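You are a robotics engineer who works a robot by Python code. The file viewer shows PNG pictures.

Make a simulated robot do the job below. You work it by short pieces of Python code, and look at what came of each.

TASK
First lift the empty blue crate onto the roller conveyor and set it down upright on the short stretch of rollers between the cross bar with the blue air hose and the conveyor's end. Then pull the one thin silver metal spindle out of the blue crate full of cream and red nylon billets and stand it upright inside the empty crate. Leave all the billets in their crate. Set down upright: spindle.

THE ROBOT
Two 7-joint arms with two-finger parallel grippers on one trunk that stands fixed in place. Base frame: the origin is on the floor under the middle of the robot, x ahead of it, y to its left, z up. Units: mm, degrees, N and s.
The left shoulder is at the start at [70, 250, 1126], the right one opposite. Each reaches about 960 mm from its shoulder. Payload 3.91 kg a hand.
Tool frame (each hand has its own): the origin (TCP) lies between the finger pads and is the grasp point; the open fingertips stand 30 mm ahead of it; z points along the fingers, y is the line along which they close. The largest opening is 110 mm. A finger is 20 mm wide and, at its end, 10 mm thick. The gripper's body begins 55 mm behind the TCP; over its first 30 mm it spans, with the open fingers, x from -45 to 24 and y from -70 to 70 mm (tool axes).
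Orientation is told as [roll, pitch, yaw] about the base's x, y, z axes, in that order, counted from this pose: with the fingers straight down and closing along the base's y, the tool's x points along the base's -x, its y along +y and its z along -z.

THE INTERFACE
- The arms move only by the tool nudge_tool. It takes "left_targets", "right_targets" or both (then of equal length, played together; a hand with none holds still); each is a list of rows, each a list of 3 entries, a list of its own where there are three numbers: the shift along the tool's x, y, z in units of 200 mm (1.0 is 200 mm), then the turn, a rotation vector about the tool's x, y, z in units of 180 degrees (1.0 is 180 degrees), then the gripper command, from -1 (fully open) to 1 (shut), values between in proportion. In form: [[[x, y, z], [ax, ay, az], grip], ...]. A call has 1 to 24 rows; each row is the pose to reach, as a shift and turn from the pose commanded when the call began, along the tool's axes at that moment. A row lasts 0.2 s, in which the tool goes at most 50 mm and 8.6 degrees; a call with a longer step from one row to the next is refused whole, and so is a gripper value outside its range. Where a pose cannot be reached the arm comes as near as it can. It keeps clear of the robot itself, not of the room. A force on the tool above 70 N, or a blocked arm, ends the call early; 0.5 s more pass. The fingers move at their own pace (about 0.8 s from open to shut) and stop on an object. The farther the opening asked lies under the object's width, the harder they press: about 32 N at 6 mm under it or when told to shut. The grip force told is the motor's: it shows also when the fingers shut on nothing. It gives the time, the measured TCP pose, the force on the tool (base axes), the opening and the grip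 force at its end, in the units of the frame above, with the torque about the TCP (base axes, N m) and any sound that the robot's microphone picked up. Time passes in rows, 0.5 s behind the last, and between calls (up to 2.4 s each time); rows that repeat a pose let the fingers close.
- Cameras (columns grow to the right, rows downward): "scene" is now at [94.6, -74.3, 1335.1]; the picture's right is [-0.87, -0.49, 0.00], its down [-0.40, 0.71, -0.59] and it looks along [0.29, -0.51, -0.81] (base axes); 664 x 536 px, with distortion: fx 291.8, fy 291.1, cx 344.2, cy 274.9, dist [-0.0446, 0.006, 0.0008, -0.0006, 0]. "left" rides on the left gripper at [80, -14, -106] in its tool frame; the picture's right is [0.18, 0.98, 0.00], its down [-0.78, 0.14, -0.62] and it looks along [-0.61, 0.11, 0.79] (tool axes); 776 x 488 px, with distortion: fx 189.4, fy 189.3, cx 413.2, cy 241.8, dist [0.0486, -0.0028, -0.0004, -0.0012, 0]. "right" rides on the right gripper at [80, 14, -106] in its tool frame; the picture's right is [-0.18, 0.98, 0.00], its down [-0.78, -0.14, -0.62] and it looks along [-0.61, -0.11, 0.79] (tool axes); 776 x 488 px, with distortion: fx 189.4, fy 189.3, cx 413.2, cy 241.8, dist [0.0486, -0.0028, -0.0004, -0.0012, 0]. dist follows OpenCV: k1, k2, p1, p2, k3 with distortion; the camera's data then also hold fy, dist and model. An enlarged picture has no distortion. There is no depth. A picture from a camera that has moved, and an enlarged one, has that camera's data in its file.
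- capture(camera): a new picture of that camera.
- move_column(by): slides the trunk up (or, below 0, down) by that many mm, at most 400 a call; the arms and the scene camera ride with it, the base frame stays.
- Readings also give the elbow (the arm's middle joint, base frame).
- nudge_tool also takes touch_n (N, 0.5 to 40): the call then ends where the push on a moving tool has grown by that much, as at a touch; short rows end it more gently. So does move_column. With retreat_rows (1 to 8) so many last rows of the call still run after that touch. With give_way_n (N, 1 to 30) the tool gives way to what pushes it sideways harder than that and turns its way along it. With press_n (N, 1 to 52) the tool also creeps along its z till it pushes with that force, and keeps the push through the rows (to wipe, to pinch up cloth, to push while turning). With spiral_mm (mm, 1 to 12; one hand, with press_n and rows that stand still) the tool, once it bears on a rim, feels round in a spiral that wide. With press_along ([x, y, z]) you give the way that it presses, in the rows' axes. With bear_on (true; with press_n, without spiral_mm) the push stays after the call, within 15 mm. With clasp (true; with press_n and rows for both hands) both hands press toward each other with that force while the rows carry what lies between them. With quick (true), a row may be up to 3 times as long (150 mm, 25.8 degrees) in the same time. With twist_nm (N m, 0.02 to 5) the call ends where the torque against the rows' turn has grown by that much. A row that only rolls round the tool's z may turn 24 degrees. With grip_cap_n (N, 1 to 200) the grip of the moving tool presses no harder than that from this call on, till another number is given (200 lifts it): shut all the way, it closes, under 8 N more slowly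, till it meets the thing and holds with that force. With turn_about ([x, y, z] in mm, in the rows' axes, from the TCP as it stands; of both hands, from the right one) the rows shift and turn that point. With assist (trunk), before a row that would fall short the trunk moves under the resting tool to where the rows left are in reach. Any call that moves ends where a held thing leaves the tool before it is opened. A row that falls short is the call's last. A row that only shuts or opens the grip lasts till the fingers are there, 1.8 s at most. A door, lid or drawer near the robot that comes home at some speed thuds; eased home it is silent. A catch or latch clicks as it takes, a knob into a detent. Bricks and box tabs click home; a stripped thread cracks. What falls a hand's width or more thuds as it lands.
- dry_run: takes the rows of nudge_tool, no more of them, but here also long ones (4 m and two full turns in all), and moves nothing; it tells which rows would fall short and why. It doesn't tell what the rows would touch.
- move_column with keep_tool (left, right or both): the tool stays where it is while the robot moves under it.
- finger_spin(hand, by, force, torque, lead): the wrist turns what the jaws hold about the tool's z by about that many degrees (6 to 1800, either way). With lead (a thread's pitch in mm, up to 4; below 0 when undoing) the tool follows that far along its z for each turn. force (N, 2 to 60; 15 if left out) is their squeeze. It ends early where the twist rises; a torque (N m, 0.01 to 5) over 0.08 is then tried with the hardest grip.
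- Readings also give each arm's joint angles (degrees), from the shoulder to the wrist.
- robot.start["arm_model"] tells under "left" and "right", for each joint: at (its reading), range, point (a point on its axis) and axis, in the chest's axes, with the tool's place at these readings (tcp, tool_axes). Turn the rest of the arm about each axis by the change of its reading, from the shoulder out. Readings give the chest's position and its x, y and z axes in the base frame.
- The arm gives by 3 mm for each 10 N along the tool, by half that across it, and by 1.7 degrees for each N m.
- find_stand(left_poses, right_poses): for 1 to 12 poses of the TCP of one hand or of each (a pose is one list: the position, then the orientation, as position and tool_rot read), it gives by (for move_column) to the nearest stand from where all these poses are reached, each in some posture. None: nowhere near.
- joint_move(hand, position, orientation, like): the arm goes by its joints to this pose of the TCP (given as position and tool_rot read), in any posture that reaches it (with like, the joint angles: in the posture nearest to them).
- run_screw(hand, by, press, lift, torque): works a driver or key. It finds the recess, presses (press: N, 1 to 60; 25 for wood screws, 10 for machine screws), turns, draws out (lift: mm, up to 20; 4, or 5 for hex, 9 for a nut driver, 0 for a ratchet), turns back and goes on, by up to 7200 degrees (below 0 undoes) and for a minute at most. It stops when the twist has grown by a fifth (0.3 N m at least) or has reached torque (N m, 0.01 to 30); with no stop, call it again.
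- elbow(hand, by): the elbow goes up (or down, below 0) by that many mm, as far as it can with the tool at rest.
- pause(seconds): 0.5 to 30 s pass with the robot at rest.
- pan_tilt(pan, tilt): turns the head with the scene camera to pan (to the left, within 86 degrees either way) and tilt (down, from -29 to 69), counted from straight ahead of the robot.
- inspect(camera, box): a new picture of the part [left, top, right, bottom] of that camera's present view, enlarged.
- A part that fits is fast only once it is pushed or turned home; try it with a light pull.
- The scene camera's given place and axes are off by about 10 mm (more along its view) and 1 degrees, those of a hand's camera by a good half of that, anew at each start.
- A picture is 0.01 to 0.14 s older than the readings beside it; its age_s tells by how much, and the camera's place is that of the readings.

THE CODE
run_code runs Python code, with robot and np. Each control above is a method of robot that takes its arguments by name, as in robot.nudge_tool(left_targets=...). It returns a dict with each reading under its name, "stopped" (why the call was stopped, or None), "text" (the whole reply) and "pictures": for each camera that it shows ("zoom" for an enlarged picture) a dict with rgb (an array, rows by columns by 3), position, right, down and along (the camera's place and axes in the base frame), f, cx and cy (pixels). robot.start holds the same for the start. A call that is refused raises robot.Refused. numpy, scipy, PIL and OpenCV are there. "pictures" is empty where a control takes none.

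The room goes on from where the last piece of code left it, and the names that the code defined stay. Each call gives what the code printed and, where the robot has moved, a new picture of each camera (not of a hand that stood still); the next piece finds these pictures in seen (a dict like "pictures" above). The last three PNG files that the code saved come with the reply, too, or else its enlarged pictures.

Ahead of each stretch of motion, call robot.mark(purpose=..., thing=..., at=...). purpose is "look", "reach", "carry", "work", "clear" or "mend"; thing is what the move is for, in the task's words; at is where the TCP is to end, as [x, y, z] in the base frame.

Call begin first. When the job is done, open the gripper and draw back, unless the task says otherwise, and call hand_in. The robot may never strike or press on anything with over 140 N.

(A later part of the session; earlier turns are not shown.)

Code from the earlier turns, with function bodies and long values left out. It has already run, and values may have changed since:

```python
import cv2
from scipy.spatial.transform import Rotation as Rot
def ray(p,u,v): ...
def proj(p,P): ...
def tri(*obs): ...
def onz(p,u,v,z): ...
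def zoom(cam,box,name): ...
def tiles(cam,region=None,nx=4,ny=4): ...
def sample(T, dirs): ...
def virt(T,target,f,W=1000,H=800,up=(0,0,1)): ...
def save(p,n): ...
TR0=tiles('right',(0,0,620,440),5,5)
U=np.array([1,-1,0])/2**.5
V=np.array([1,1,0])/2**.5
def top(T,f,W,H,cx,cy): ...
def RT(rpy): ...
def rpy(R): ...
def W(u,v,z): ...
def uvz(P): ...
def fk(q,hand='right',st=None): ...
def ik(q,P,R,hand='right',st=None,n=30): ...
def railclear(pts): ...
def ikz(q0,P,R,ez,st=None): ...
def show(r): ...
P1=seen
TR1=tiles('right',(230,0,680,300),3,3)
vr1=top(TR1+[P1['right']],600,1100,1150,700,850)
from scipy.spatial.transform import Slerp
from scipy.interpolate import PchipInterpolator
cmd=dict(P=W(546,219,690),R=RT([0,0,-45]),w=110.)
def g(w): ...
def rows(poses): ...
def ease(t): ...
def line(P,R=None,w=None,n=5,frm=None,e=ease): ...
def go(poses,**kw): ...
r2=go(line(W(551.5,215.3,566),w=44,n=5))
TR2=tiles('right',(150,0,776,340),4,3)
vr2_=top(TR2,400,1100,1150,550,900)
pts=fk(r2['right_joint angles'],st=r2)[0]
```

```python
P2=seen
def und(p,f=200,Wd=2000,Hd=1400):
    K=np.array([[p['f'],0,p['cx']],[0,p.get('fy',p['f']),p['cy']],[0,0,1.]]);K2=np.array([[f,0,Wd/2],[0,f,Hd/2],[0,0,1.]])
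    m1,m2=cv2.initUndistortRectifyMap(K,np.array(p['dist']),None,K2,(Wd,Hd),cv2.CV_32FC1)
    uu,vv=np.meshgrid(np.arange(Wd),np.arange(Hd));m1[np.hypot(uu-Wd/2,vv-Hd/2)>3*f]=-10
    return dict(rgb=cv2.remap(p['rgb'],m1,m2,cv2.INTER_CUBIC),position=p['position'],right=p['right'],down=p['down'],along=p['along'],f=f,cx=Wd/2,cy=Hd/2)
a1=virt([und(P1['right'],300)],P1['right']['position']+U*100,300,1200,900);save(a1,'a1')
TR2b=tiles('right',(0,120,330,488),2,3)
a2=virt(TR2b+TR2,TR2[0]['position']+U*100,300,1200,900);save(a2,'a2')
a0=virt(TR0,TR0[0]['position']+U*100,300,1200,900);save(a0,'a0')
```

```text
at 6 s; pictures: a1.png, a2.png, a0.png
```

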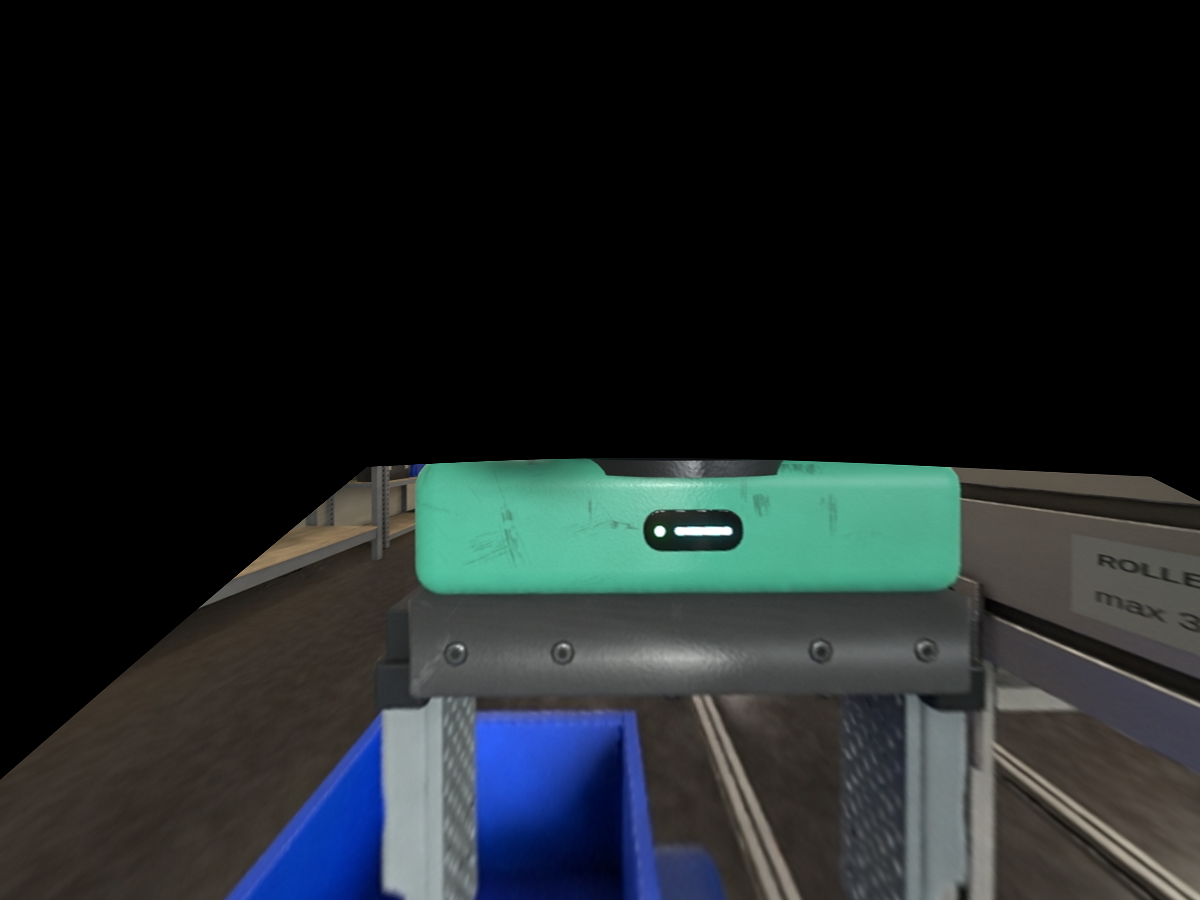

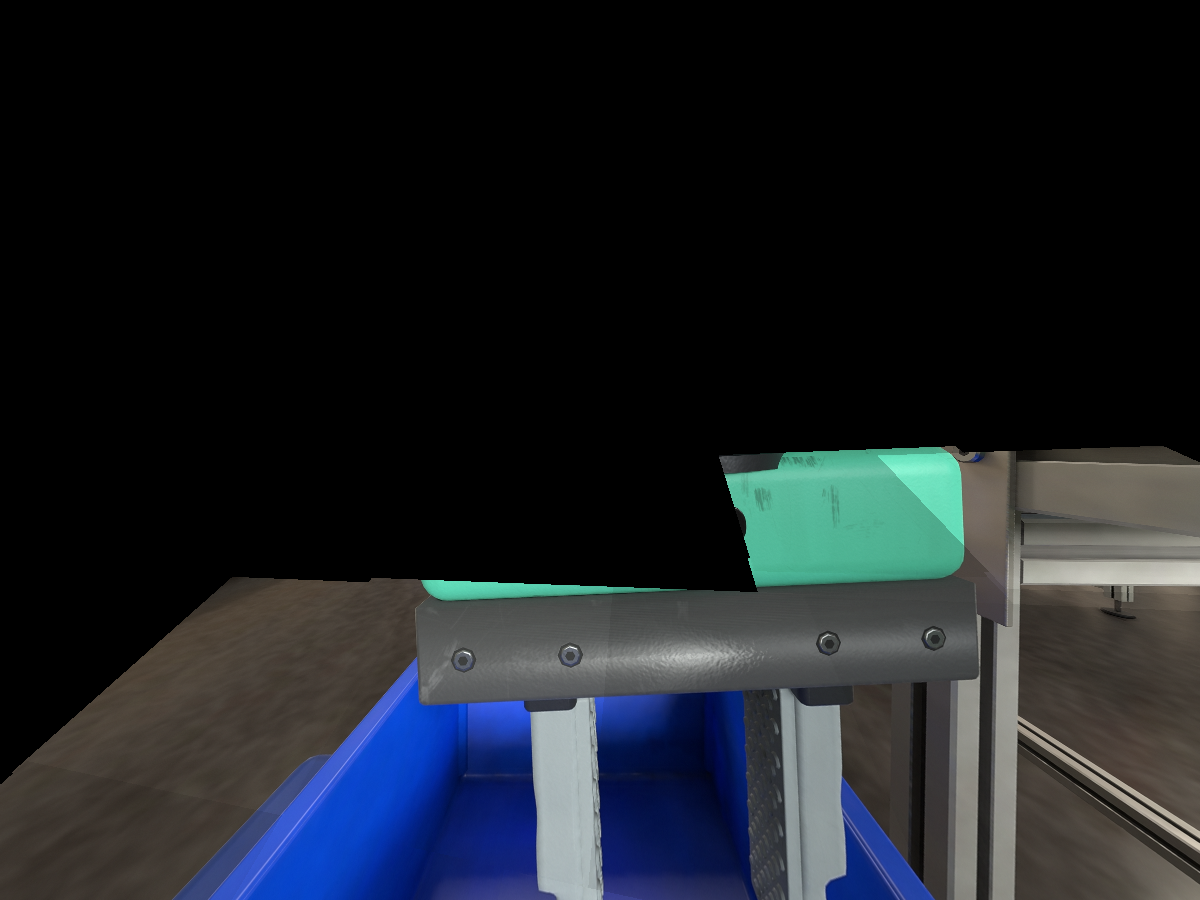

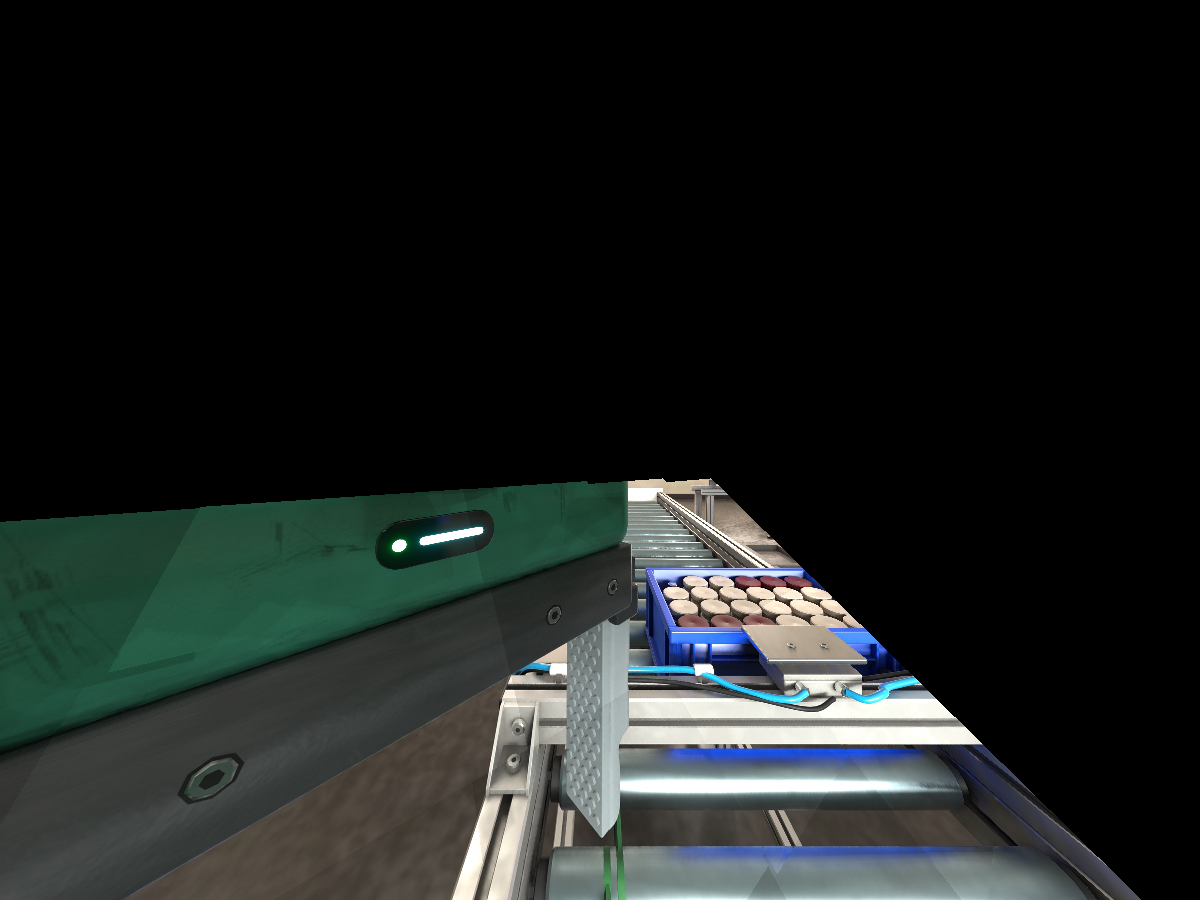

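```python
def spline(way,step=40,n=None,e=ease):
    # way: list of (P,R,w) after the present command; smooth curve through them
    pts=[(cmd['P'],cmd['R'],cmd['w'])]+list(way)
    Ps=np.array([p[0] for p in pts]);d=np.r_[0,np.cumsum(np.linalg.norm(np.diff(Ps,axis=0),axis=1))]
    B=np.stack([U,V,[0,0,1]]);f=PchipInterpolator(d,Ps@B.T);sl=Slerp(d,Rot.from_matrix([p[1] for p in pts]))
    tt=np.linspace(0,d[-1],500);L=np.r_[0,np.cumsum(np.linalg.norm(np.diff(f(tt),axis=0),axis=1))]
    n=n or int(np.ceil(L[-1]*1.25/step));out=[]
    for i in range(1,n+1):
        t=min(d[-1],np.interp(e(i/n)*L[-1],L,tt));k=min(len(pts)-1,int(np.searchsorted(d,t-1e-9)))
        out.append((f(t)@B,sl(t).as_matrix(),pts[k][2]))
    return out
Rg=RT([0,0,-45])
path=spline([(W(552,262,642),Rg,70),(W(550.5,343.5,640),Rg,70)],step=30)
print([uvz(p[0]).tolist() for p in path])
print(robot.dry_run(right_targets=rows(path+[(W(550.5,343.5,566),Rg,70)]))['text'])
robot.mark(purpose='mend',thing='empty blue crate',at=W(550.5,343.5,640).tolist())
r4=go(path)
TR4=tiles('right',(150,0,600,300),3,3)
vr4=top(TR4,400,1100,1100,350,850);save(vr4,'vr4');print(uvz(vr4['position']))
```

```text
[[553.2, 229.8, 620.1], [552.5, 247.2, 636.9], [551.7, 274.4, 642.0], [551.1, 302.5, 641.7], [550.7, 326.9, 640.9], [550.5, 343.5, 640.0]]
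every row is in reach
stopped None t 7.3
pos [628.1, -146.2, 644.4] uvz [547.5 340.8 644.4] rot [0.7, 0.0, -44.9]
F [-0.1, 0.0, 0.3] T [0.01, -0.03, 0.02] w 70.3 0.0
q [71.8, 25.8, -105.9, 75.9, 78.1, -62.6, 100.2] elbow [ 582.7    7.1 1004.7] chest [5.3, -0.9, 1126.9]
right joints allow a turn about the tool's z of: [70.0, -270.0]
stops so far: 1, the hardest at 76 N
[468.1 354.1 751.1]
at 7 s; pictures: scene, right, left, vr4.png
```

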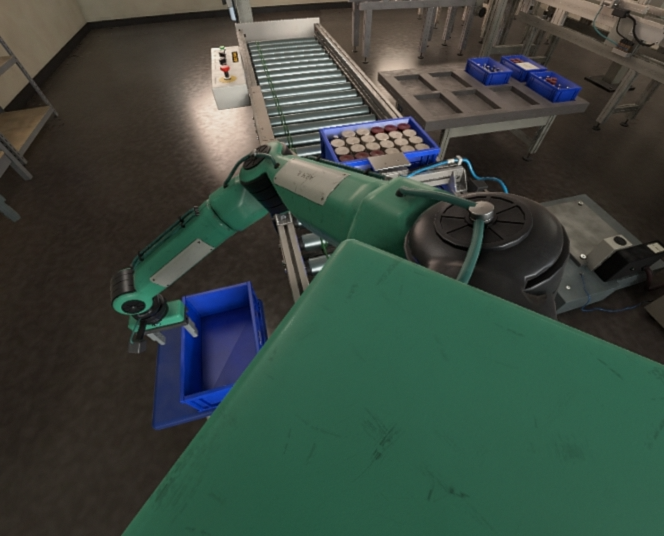

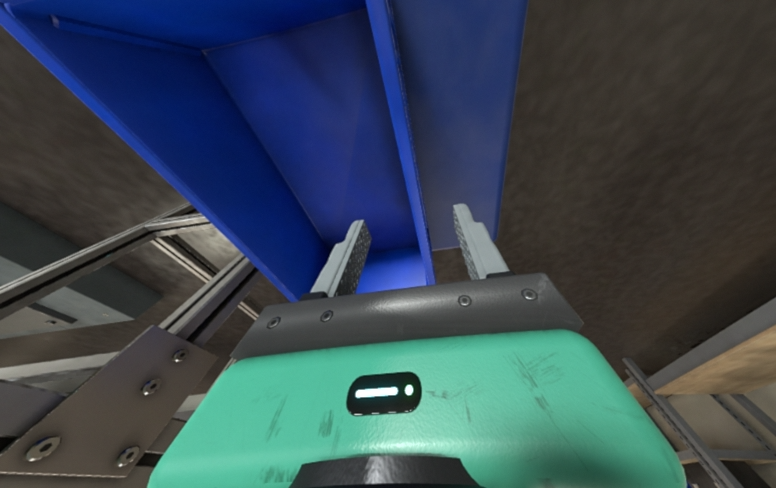

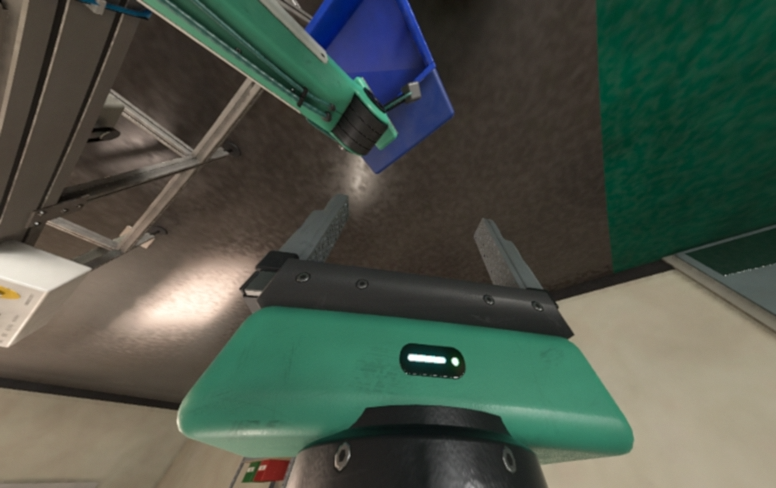

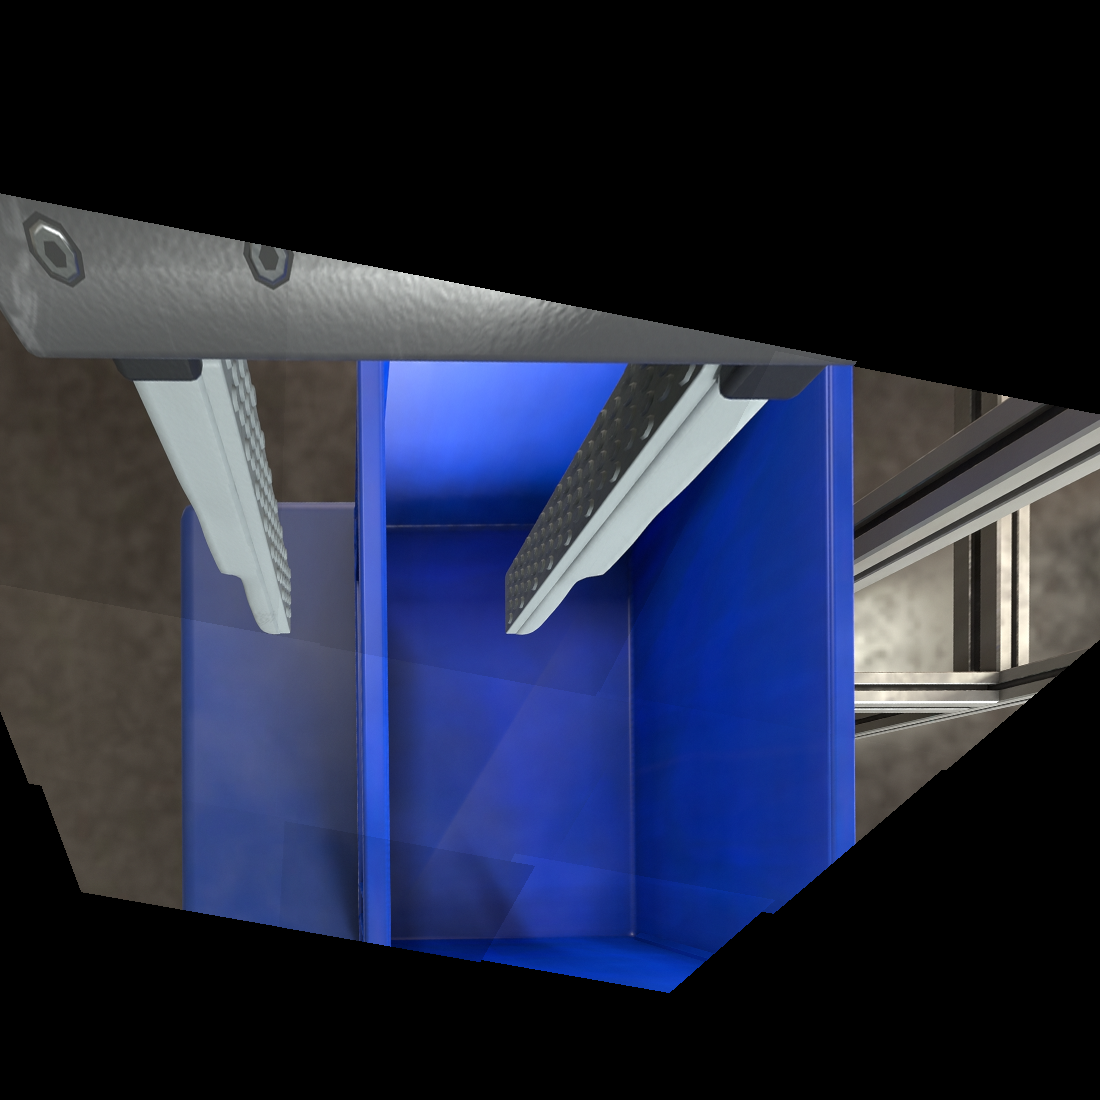

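```python
TS4=tiles('scene',(300,100,480,200),3,2)
def sync(r): cmd.update(P=np.array(r['right_position']),R=RT(r['right_tool_rot']))
sync(r4)
robot.mark(purpose='reach',thing='empty blue crate',at=W(549,347,568).tolist())
Rg=RT([0,0,-44.6])
r5=go(line(W(549,347,568),R=Rg,w=60,n=4,e=lambda t:t),touch_n=8)
```

```text
stopped None t 10.9
pos [635.0, -143.7, 569.0] uvz [550.6 347.4 569. ] rot [0.4, -0.3, -44.8]
F [0.8, 0.0, 0.3] T [-0.04, -0.01, 0.01] w 60.2 0.1
q [65.2, 20.0, -106.6, 63.0, 77.7, -57.4, 95.0] elbow [554.2  34.2 959.6] chest [5.2, -0.9, 1126.8]
right joints allow a turn about the tool's z of: [80.0, -260.0]
stops so far: 1, the hardest at 76 N
at 11 s; pictures: scene, right, 116_zoom.png, 117_zoom.png, 118_zoom.png
```

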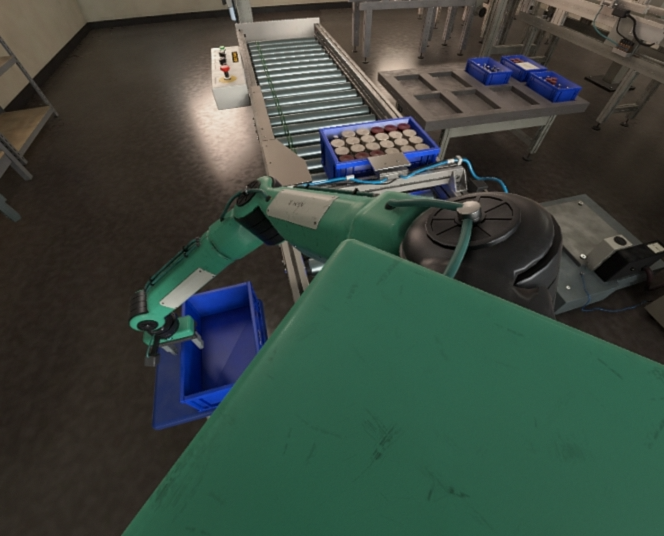

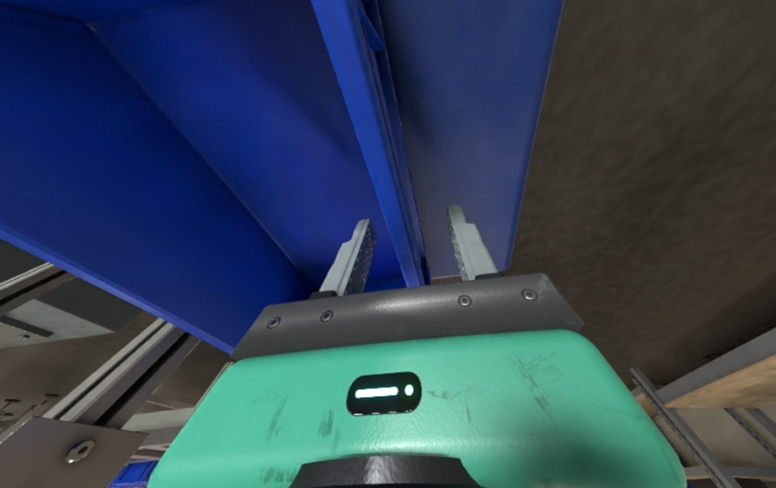

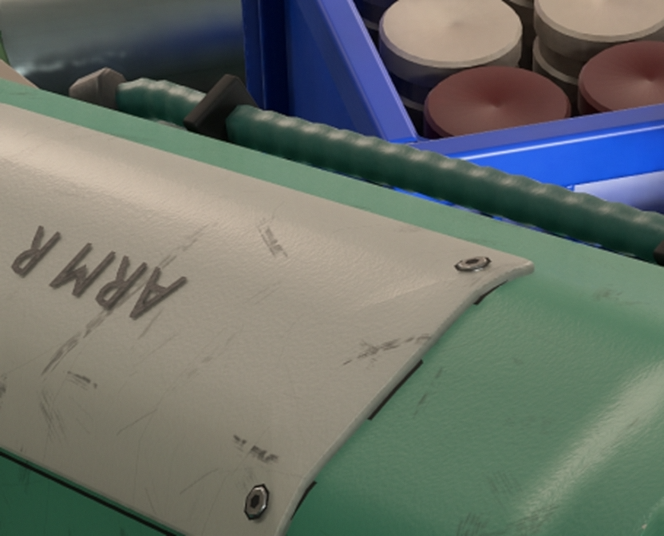

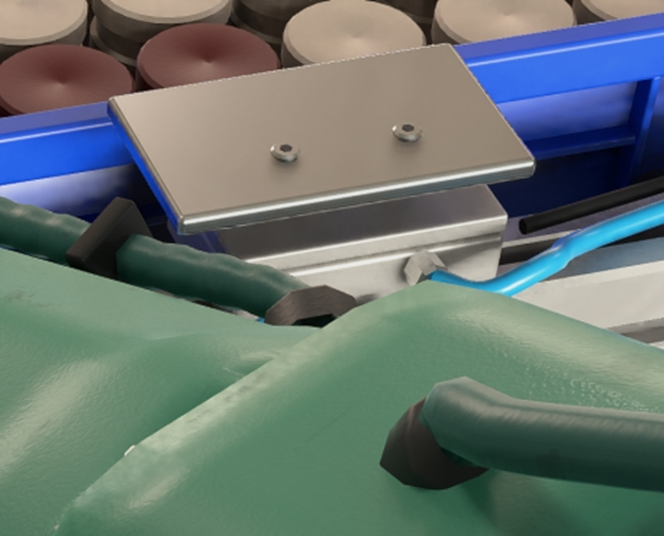

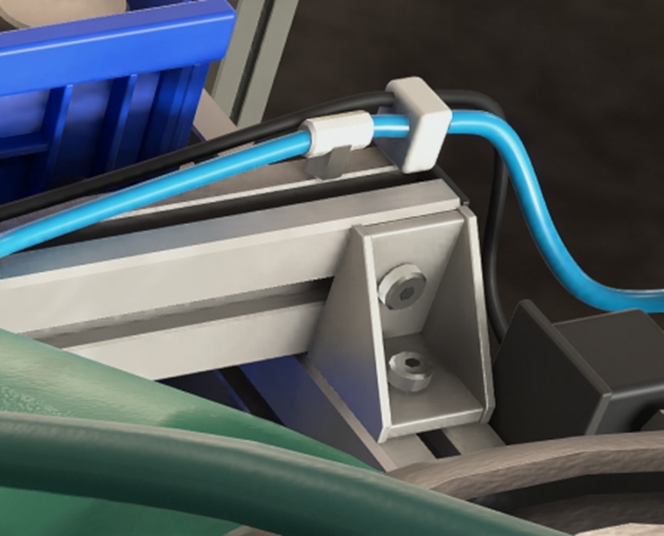

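```python
TS5=tiles('scene',(240,100,480,200),3,2)
r6=go([(cmd['P'],cmd['R'],0)])
path=line(W(549,340,700),n=6)
Ll=[[[0,130*ease(i/6)/200,0],[0,0,0],-1] for i in range(1,7)]
d=robot.dry_run(left_targets=Ll,right_targets=rows(path))['text'];print(d)
if 3<r6['right_gripper_width']<16 and 'every row' in d:
    robot.mark(purpose='carry',thing='empty blue crate',at=W(549,340,700).tolist())
    r7=go(path,left_targets=Ll);print(r7['left_position'],r7['left_tool_rot'])
    zs6=zoom('scene',[90,180,320,430],'zs6')
```

```text
stopped None t 11.7
pos [634.9, -143.7, 568.5] uvz [550.6 347.3 568.5] rot [0.1, -0.1, -44.7]
F [0.5, -0.9, 0.9] T [-0.09, 0.09, 0.1] w 11.1 31.6
q [65.1, 19.8, -106.5, 62.7, 77.9, -57.6, 94.7] elbow [552.3  34.  962.8] chest [5.2, -1.0, 1126.8]
right joints allow a turn about the tool's z of: [80.0, -260.0]
stops so far: 1, the hardest at 76 N
every row is in reach
stopped None t 14.2
pos [630.6, -147.5, 698.8] uvz [550.2 341.6 698.8] rot [0.5, 0.1, -44.8]
F [1.1, -0.3, -4.9] T [0.32, -0.33, 0.02] w 11.1 32.5
q [76.2, 28.1, -104.4, 81.1, 80.2, -67.1, 101.4] elbow [ 592.3    2.2 1035.8] chest [5.5, -0.5, 1126.6]
left joints allow a turn about the tool's z of: [230.0, -110.0]
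right joints allow a turn about the tool's z of: [70.0, -270.0]
stops so far: 1, the hardest at 76 N
[650.8, 75.9, 1079.3] [0.1, 0.1, -0.1]
zs6 (536, 664, 3) {'position': array([  96.8,  -72.2, 1336.9]), 'right': array([-0.873 , -0.4878,  0.0042]), 'down': array([-0.3966,  0.7047, -0.5882]), 'along': array([ 0.2839, -0.5152, -0.8087]), 'f': 600.3, 'cx': 629.1, 'cy': 203.3, 'age_s': 0.092}
at 14 s; pictures: scene, right, left, zs6.png
```

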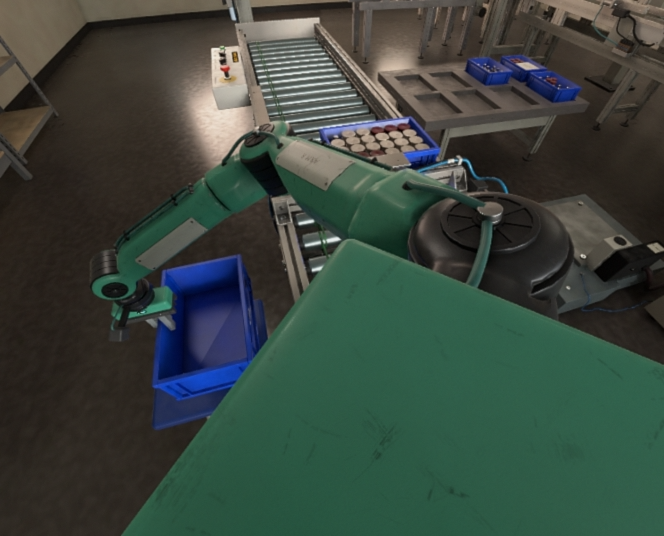

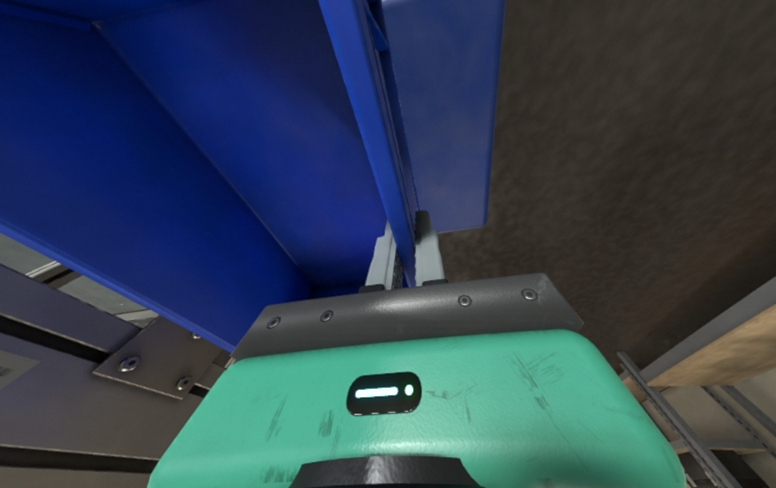

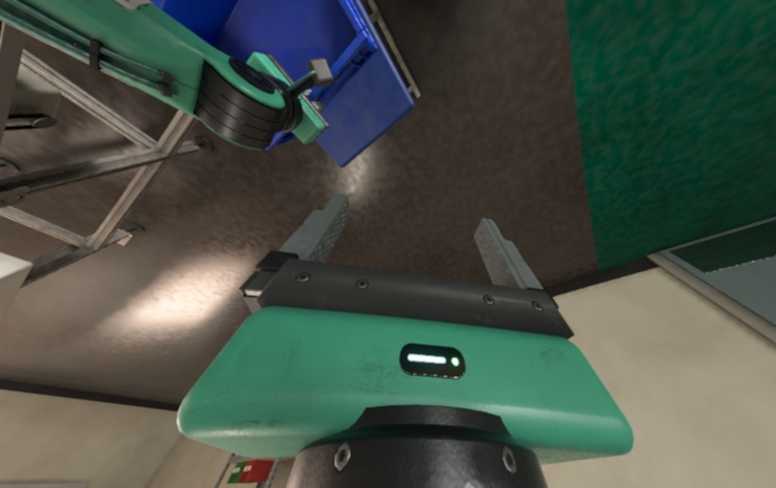

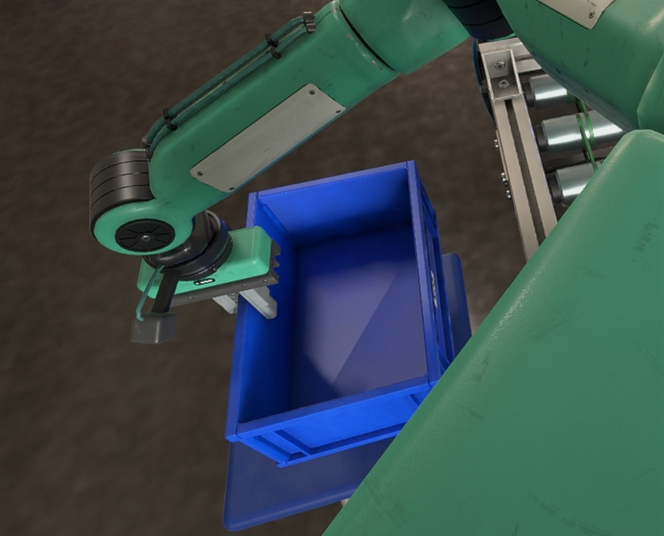

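```python
Rc=RT([-0.4,0,-44.8])
path=spline([(W(545,332,870),Rc,0),(W(541,255,960),Rc,0),(W(540,100,968),Rc,0),(W(540,-60,964),Rc,0),(W(541,-155,935),Rc,0)],step=42)
q=r7['right_joint angles']
for P,R,w in path:
    q,e=ik(q,P,R,st=r7);pts=fk(q,st=r7)[0];print(uvz(P),q.round(0),round(e,1),uvz(pts[3]))
print(len(path),robot.dry_run(right_targets=rows(path))['text'])
```

```text
[548.7 339.9 718.3] [  78.   29. -104.   82.   81.  -69.  101.] 0.0 [ 5.9810e+02 -9.0000e-01  1.0448e+03]
[548.3 339.6 740.5] [  79.   30. -103.   84.   82.  -71.  102.] 0.0 [ 601.7   -4.5 1056.4]
[547.8 339.  766.4] [  81.   30. -103.   86.   83.  -73.  102.] 0.0 [ 605.2   -8.6 1069.7]
[547.1 337.8 795.4] [  84.   31. -102.   88.   85.  -75.  103.] 0.0 [ 608.6  -13.3 1084.5]
[546.3 335.8 827.2] [  86.   32. -101.   90.   87.  -77.  103.] 0.0 [ 611.5  -18.4 1100.4]
[545.3 332.9 861.3] [  89.   33. -100.   92.   89.  -80.  104.] 0.0 [ 613.8  -24.  1117.1]
[544.  323.6 896.1] [ 92.  35. -98.  95.  91. -83. 104.] 0.0 [ 616.6  -35.2 1134.1]
[542.7 302.6 927.4] [ 94.  38. -97.  99.  93. -85. 105.] 0.0 [ 620.4  -57.  1149.2]
[541.4 273.4 953. ] [ 97.  42. -96. 103.  94. -87. 106.] 0.0 [ 623.5  -86.2 1160.8]
[540.7 235.1 962.2] [ 98.  48. -96. 109.  95. -88. 106.] 0.0 [ 625.1 -124.2 1163.8]
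[540.4 194.9 965.2] [ 99.  53. -96. 115.  95. -89. 106.] 0.0 [ 623.2 -164.9 1163.1]
[540.1 154.7 967.1] [ 99.  59. -96. 120.  95. -90. 105.] 0.0 [ 617.  -206.5 1160.7]
[540.  114.8 967.9] [100.  66. -96. 124.  95. -90. 103.] 0.0 [ 606.2 -248.4 1156.6]
[540.   75.8 967.9] [100.  72. -96. 128.  95. -91. 101.] 0.0 [ 590.5 -289.9 1151.1]
[540.   37.9 967.4] [101.  78. -96. 131.  95. -92.  98.] 0.0 [ 570.  -329.8 1144.2]
[540.    1.7 966.5] [101.  85. -96. 134.  94. -93.  94.] 0.0 [ 545.3 -367.  1136.4]
[540.  -32.6 965.3] [102.  91. -96. 136.  94. -94.  89.] 0.0 [ 517.3 -400.1 1128. ]
[540.  -64.4 963.7] [102.  97. -96. 137.  93. -95.  85.] 0.0 [ 487.6 -428.3 1119.7]
[540.2 -92.9 958.4] [101. 103. -96. 138.  92. -96.  80.] 0.0 [ 458.1 -451.1 1112.4]
[ 540.4 -117.5  950.3] [101. 107. -96. 138.  91. -96.  76.] 0.0 [ 431.  -468.5 1106.8]
[ 540.7 -138.2  942.1] [100. 111. -97. 138.  90. -95.  72.] 0.0 [ 407.4 -481.3 1102.9]
[ 541. -155.  935.] [100. 114. -97. 138.  88. -94.  68.] 0.0 [ 388.1 -490.3 1100.4]
22 every row is in reach
at 14 s; pictures: scene
```

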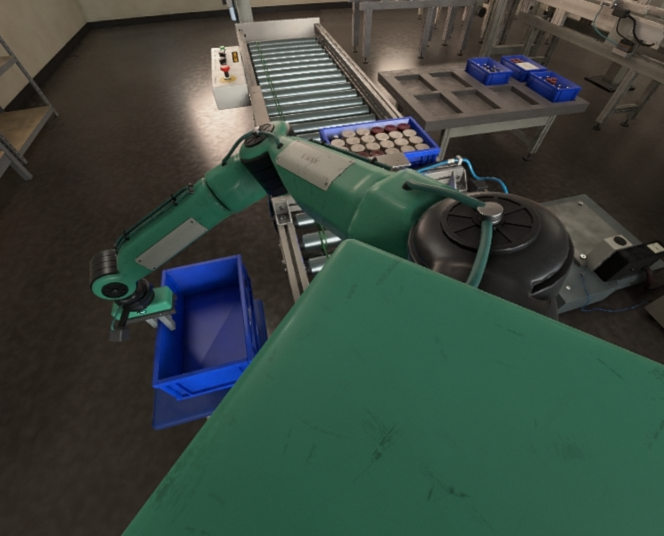

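```python
robot.mark(purpose='carry',thing='empty blue crate',at=W(545,-155,855).tolist())
r8=go(path)
TR8=tiles('right',(100,0,776,330),4,3)
vr8=top(TR8,500,1200,1200,550,850);save(vr8,'vr8');print(uvz(vr8['position']))
zs8=zoom('scene',[250,100,480,290],'zs8')
```

```text
stopped None t 19.0
pos [274.6, -491.6, 932.0] uvz [ 541.8 -153.4  932. ] rot [-0.1, 0.0, -45.0]
F [-0.4, 0.5, -4.5] T [0.26, -0.31, 0.02] w 11.1 32.0
q [100.6, 114.2, -99.1, 138.3, 87.3, -93.6, 69.2] elbow [ 390.  -493.6 1098.4] chest [2.2, -1.8, 1130.5]
right joints allow a turn about the tool's z of: [100.0, -240.0]
stops so far: 1, the hardest at 76 N
[ 461.5 -137.5 1037.8]
zs8 (536, 664, 3) {'position': array([  93.4,  -74.3, 1340.5]), 'right': array([-0.8729, -0.4878,  0.0012]), 'down': array([-0.3951,  0.7056, -0.5881]), 'along': array([ 0.2861, -0.5139, -0.8088]), 'f': 800.9, 'cx': 272.2, 'cy': 494.5, 'age_s': 0.087}
at 19 s; pictures: scene, right, vr8.png, zs8.png
```

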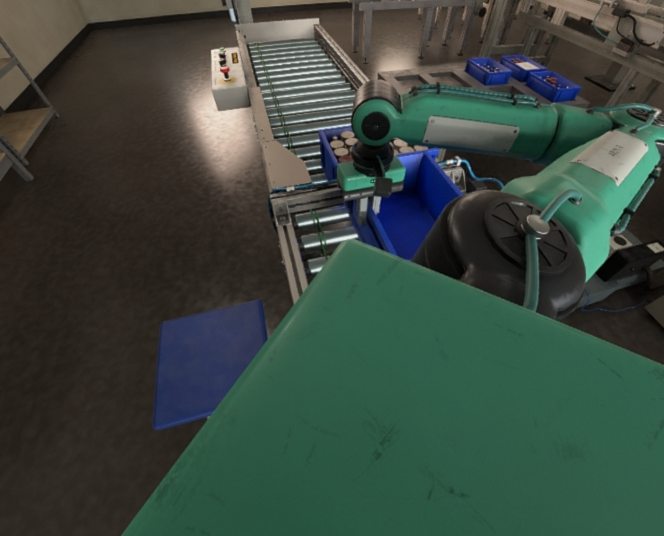

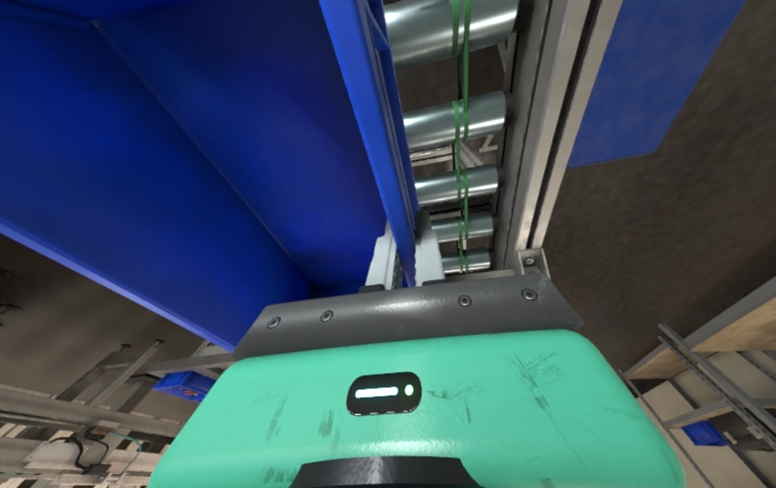

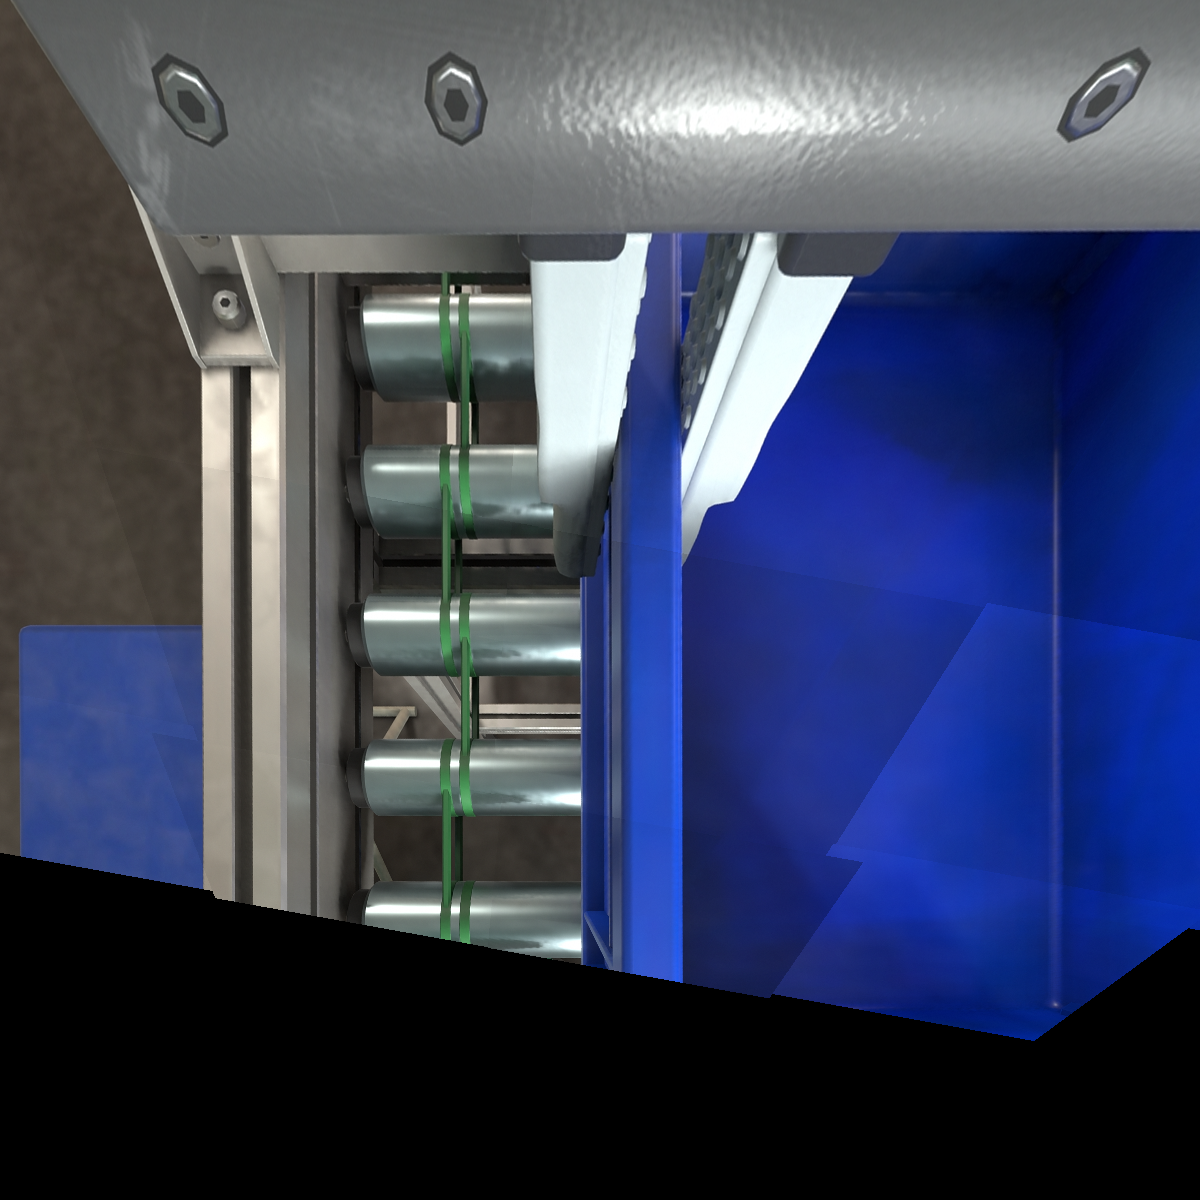

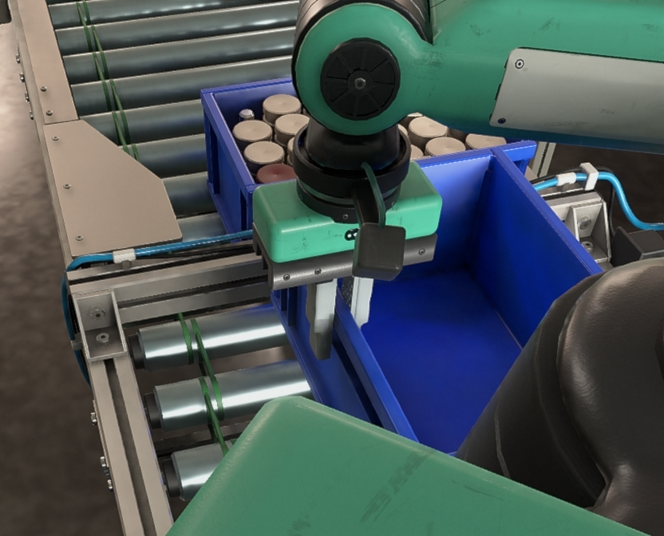

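```python
robot.mark(purpose='carry',thing='empty blue crate',at=W(551,-155,845).tolist())
r9=go(line(W(551,-155,880),n=4))
if r9['stopped'] is None and r9['right_contact_force'][2]<-3:
    r10=go(line(W(551,-155,820),n=12,e=lambda t:t),touch_n=5)
```

```text
stopped None t 20.3
pos [282.5, -502.4, 878.3] uvz [ 555.  -155.5  878.3] rot [-0.1, 0.0, -45.0]
F [0.1, 0.0, -5.3] T [0.31, -0.34, -0.02] w 11.1 32.5
q [97.8, 113.2, -107.5, 135.4, 80.1, -85.0, 68.1] elbow [ 394.3 -487.2 1106.2] chest [4.5, -0.5, 1130.8]
right joints allow a turn about the tool's z of: [100.0, -240.0]
stops so far: 1, the hardest at 76 N
stopped stopped in row 6 (right hand): the force on the tool changed by as much as was asked; the commanded pose now lies on the row's line, as far along as the tool got t 22.1
pos [281.9, -499.8, 853.6] uvz [ 552.7 -154.1  853.6] rot [-0.1, 0.0, -45.0]
F [-0.1, -0.2, -5.3] T [0.31, -0.32, -0.01] w 11.1 32.3
q [95.4, 112.0, -110.6, 134.6, 77.1, -80.4, 69.0] elbow [ 401.8 -487.7 1111.3] chest [4.3, -0.5, 1130.7]
right joints allow a turn about the tool's z of: [100.0, -240.0]
stops so far: 1, the hardest at 76 N
stopped in row 6 (right hand): the force on the tool changed by as much as was asked; the commanded pose now lies on the row's line, as far along as the tool got
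at 22 s; pictures: scene, right
```

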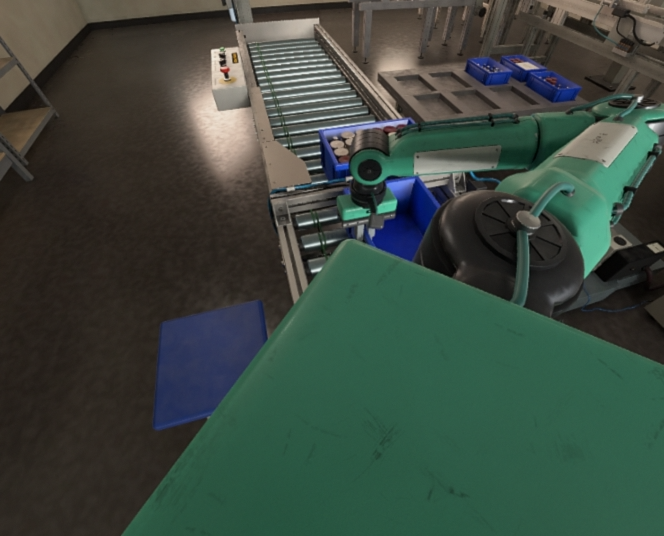

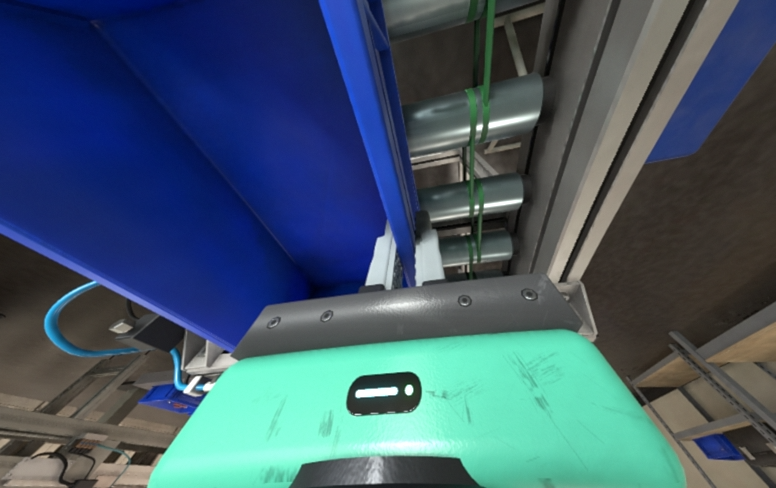

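```python
TR10=tiles('right',(300,0,776,345),3,3)
vr10=top(TR10,500,900,1100,650,900);save(vr10,'vr10');print(uvz(vr10['position']))
zs10=zoom('scene',[300,130,480,280],'zs10')
```

```text
[ 472.6 -138.4  959.3]
zs10 (536, 664, 3) {'position': array([  93.9,  -74.3, 1341. ]), 'right': array([-0.873 , -0.4878,  0.0016]), 'down': array([-0.3953,  0.7056, -0.588 ]), 'along': array([ 0.2857, -0.514 , -0.8088]), 'f': 1018.0, 'cx': 167.6, 'cy': 518.3, 'age_s': 0.1}
at 22 s; pictures: vr10.png, zs10.png
```

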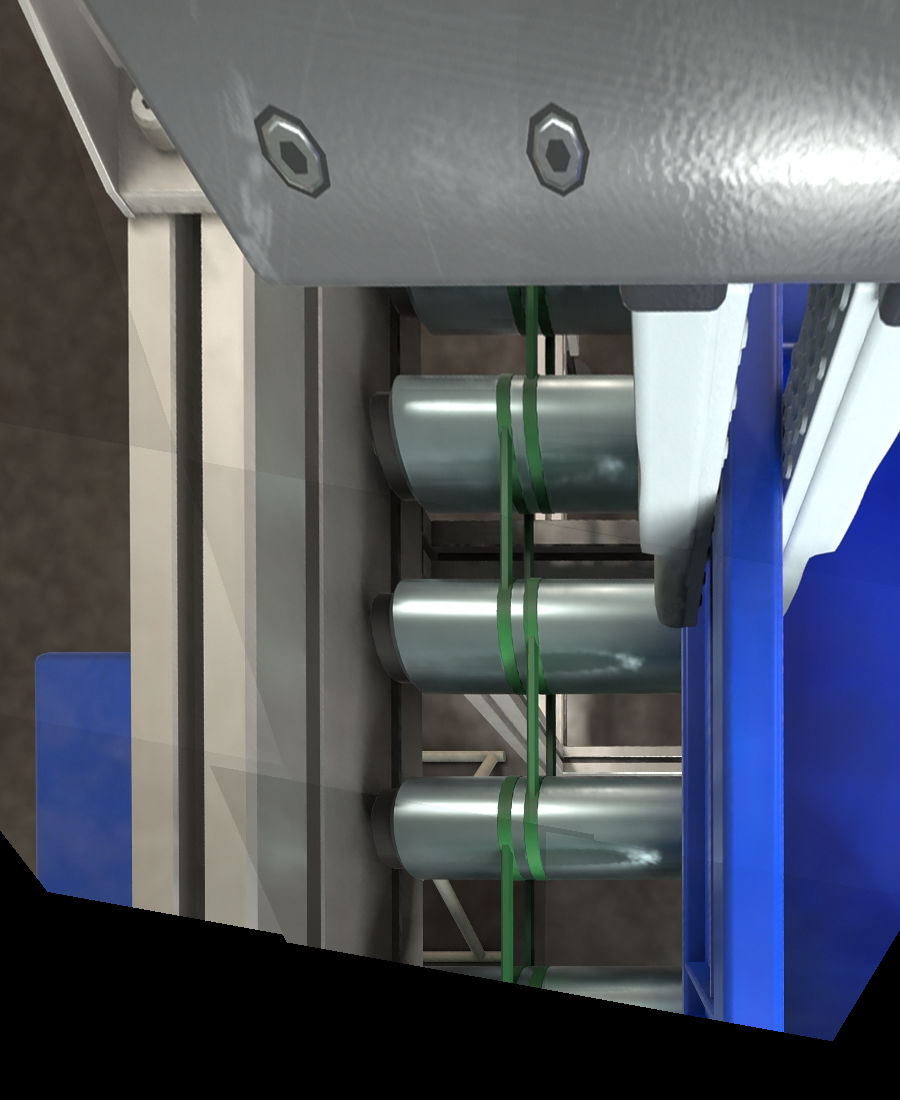

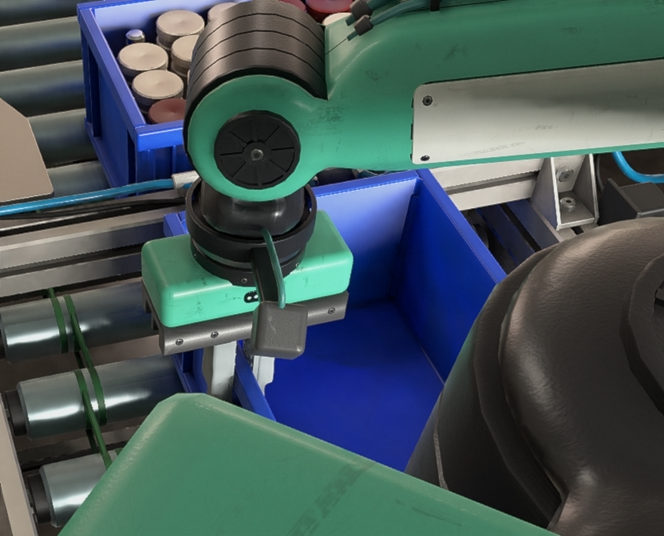

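```python
r11=go(line(cmd['P']+[0,0,-3.5],n=2))
if r11['right_contact_force'][2]>-3:
    robot.mark(purpose='clear',thing='empty blue crate',at=W(565,-154,945).tolist())
    r12=go([(cmd['P'],cmd['R'],40)]+line(W(565,-154,945),w=40,n=4))
    TR12=tiles('right',(0,0,640,330),4,3)
    vr12=top(TR12,450,1200,1100,450,800);save(vr12,'vr12');print(uvz(vr12['position']))
```

```text
stopped None t 22.7
pos [281.7, -499.5, 853.3] uvz [ 552.4 -154.   853.3] rot [-0.2, -0.1, -45.0]
F [-0.4, -1.0, 2.6] T [0.06, -0.52, -0.04] w 11.1 31.7
q [95.2, 112.0, -110.6, 134.6, 77.0, -80.3, 69.1] elbow [ 398.3 -487.  1114.2] chest [4.2, -0.1, 1131.0]
right joints allow a turn about the tool's z of: [100.0, -240.0]
stops so far: 1, the hardest at 76 N
stopped None t 24.9
pos [287.2, -510.1, 945.0] uvz [ 563.8 -157.6  945. ] rot [-0.1, 0.0, -45.0]
F [-1.5, 0.2, 0.5] T [-0.01, 0.0, -0.02] w 39.7 0.0
q [99.8, 113.0, -96.0, 134.5, 89.1, -94.9, 66.6] elbow [ 395.2 -486.3 1106.4] chest [4.3, -0.0, 1130.8]
right joints allow a turn about the tool's z of: [100.0, -230.0]
stops so far: 1, the hardest at 76 N
[ 483.9 -142.4 1051.3]
at 25 s; pictures: scene, right, vr12.png
```

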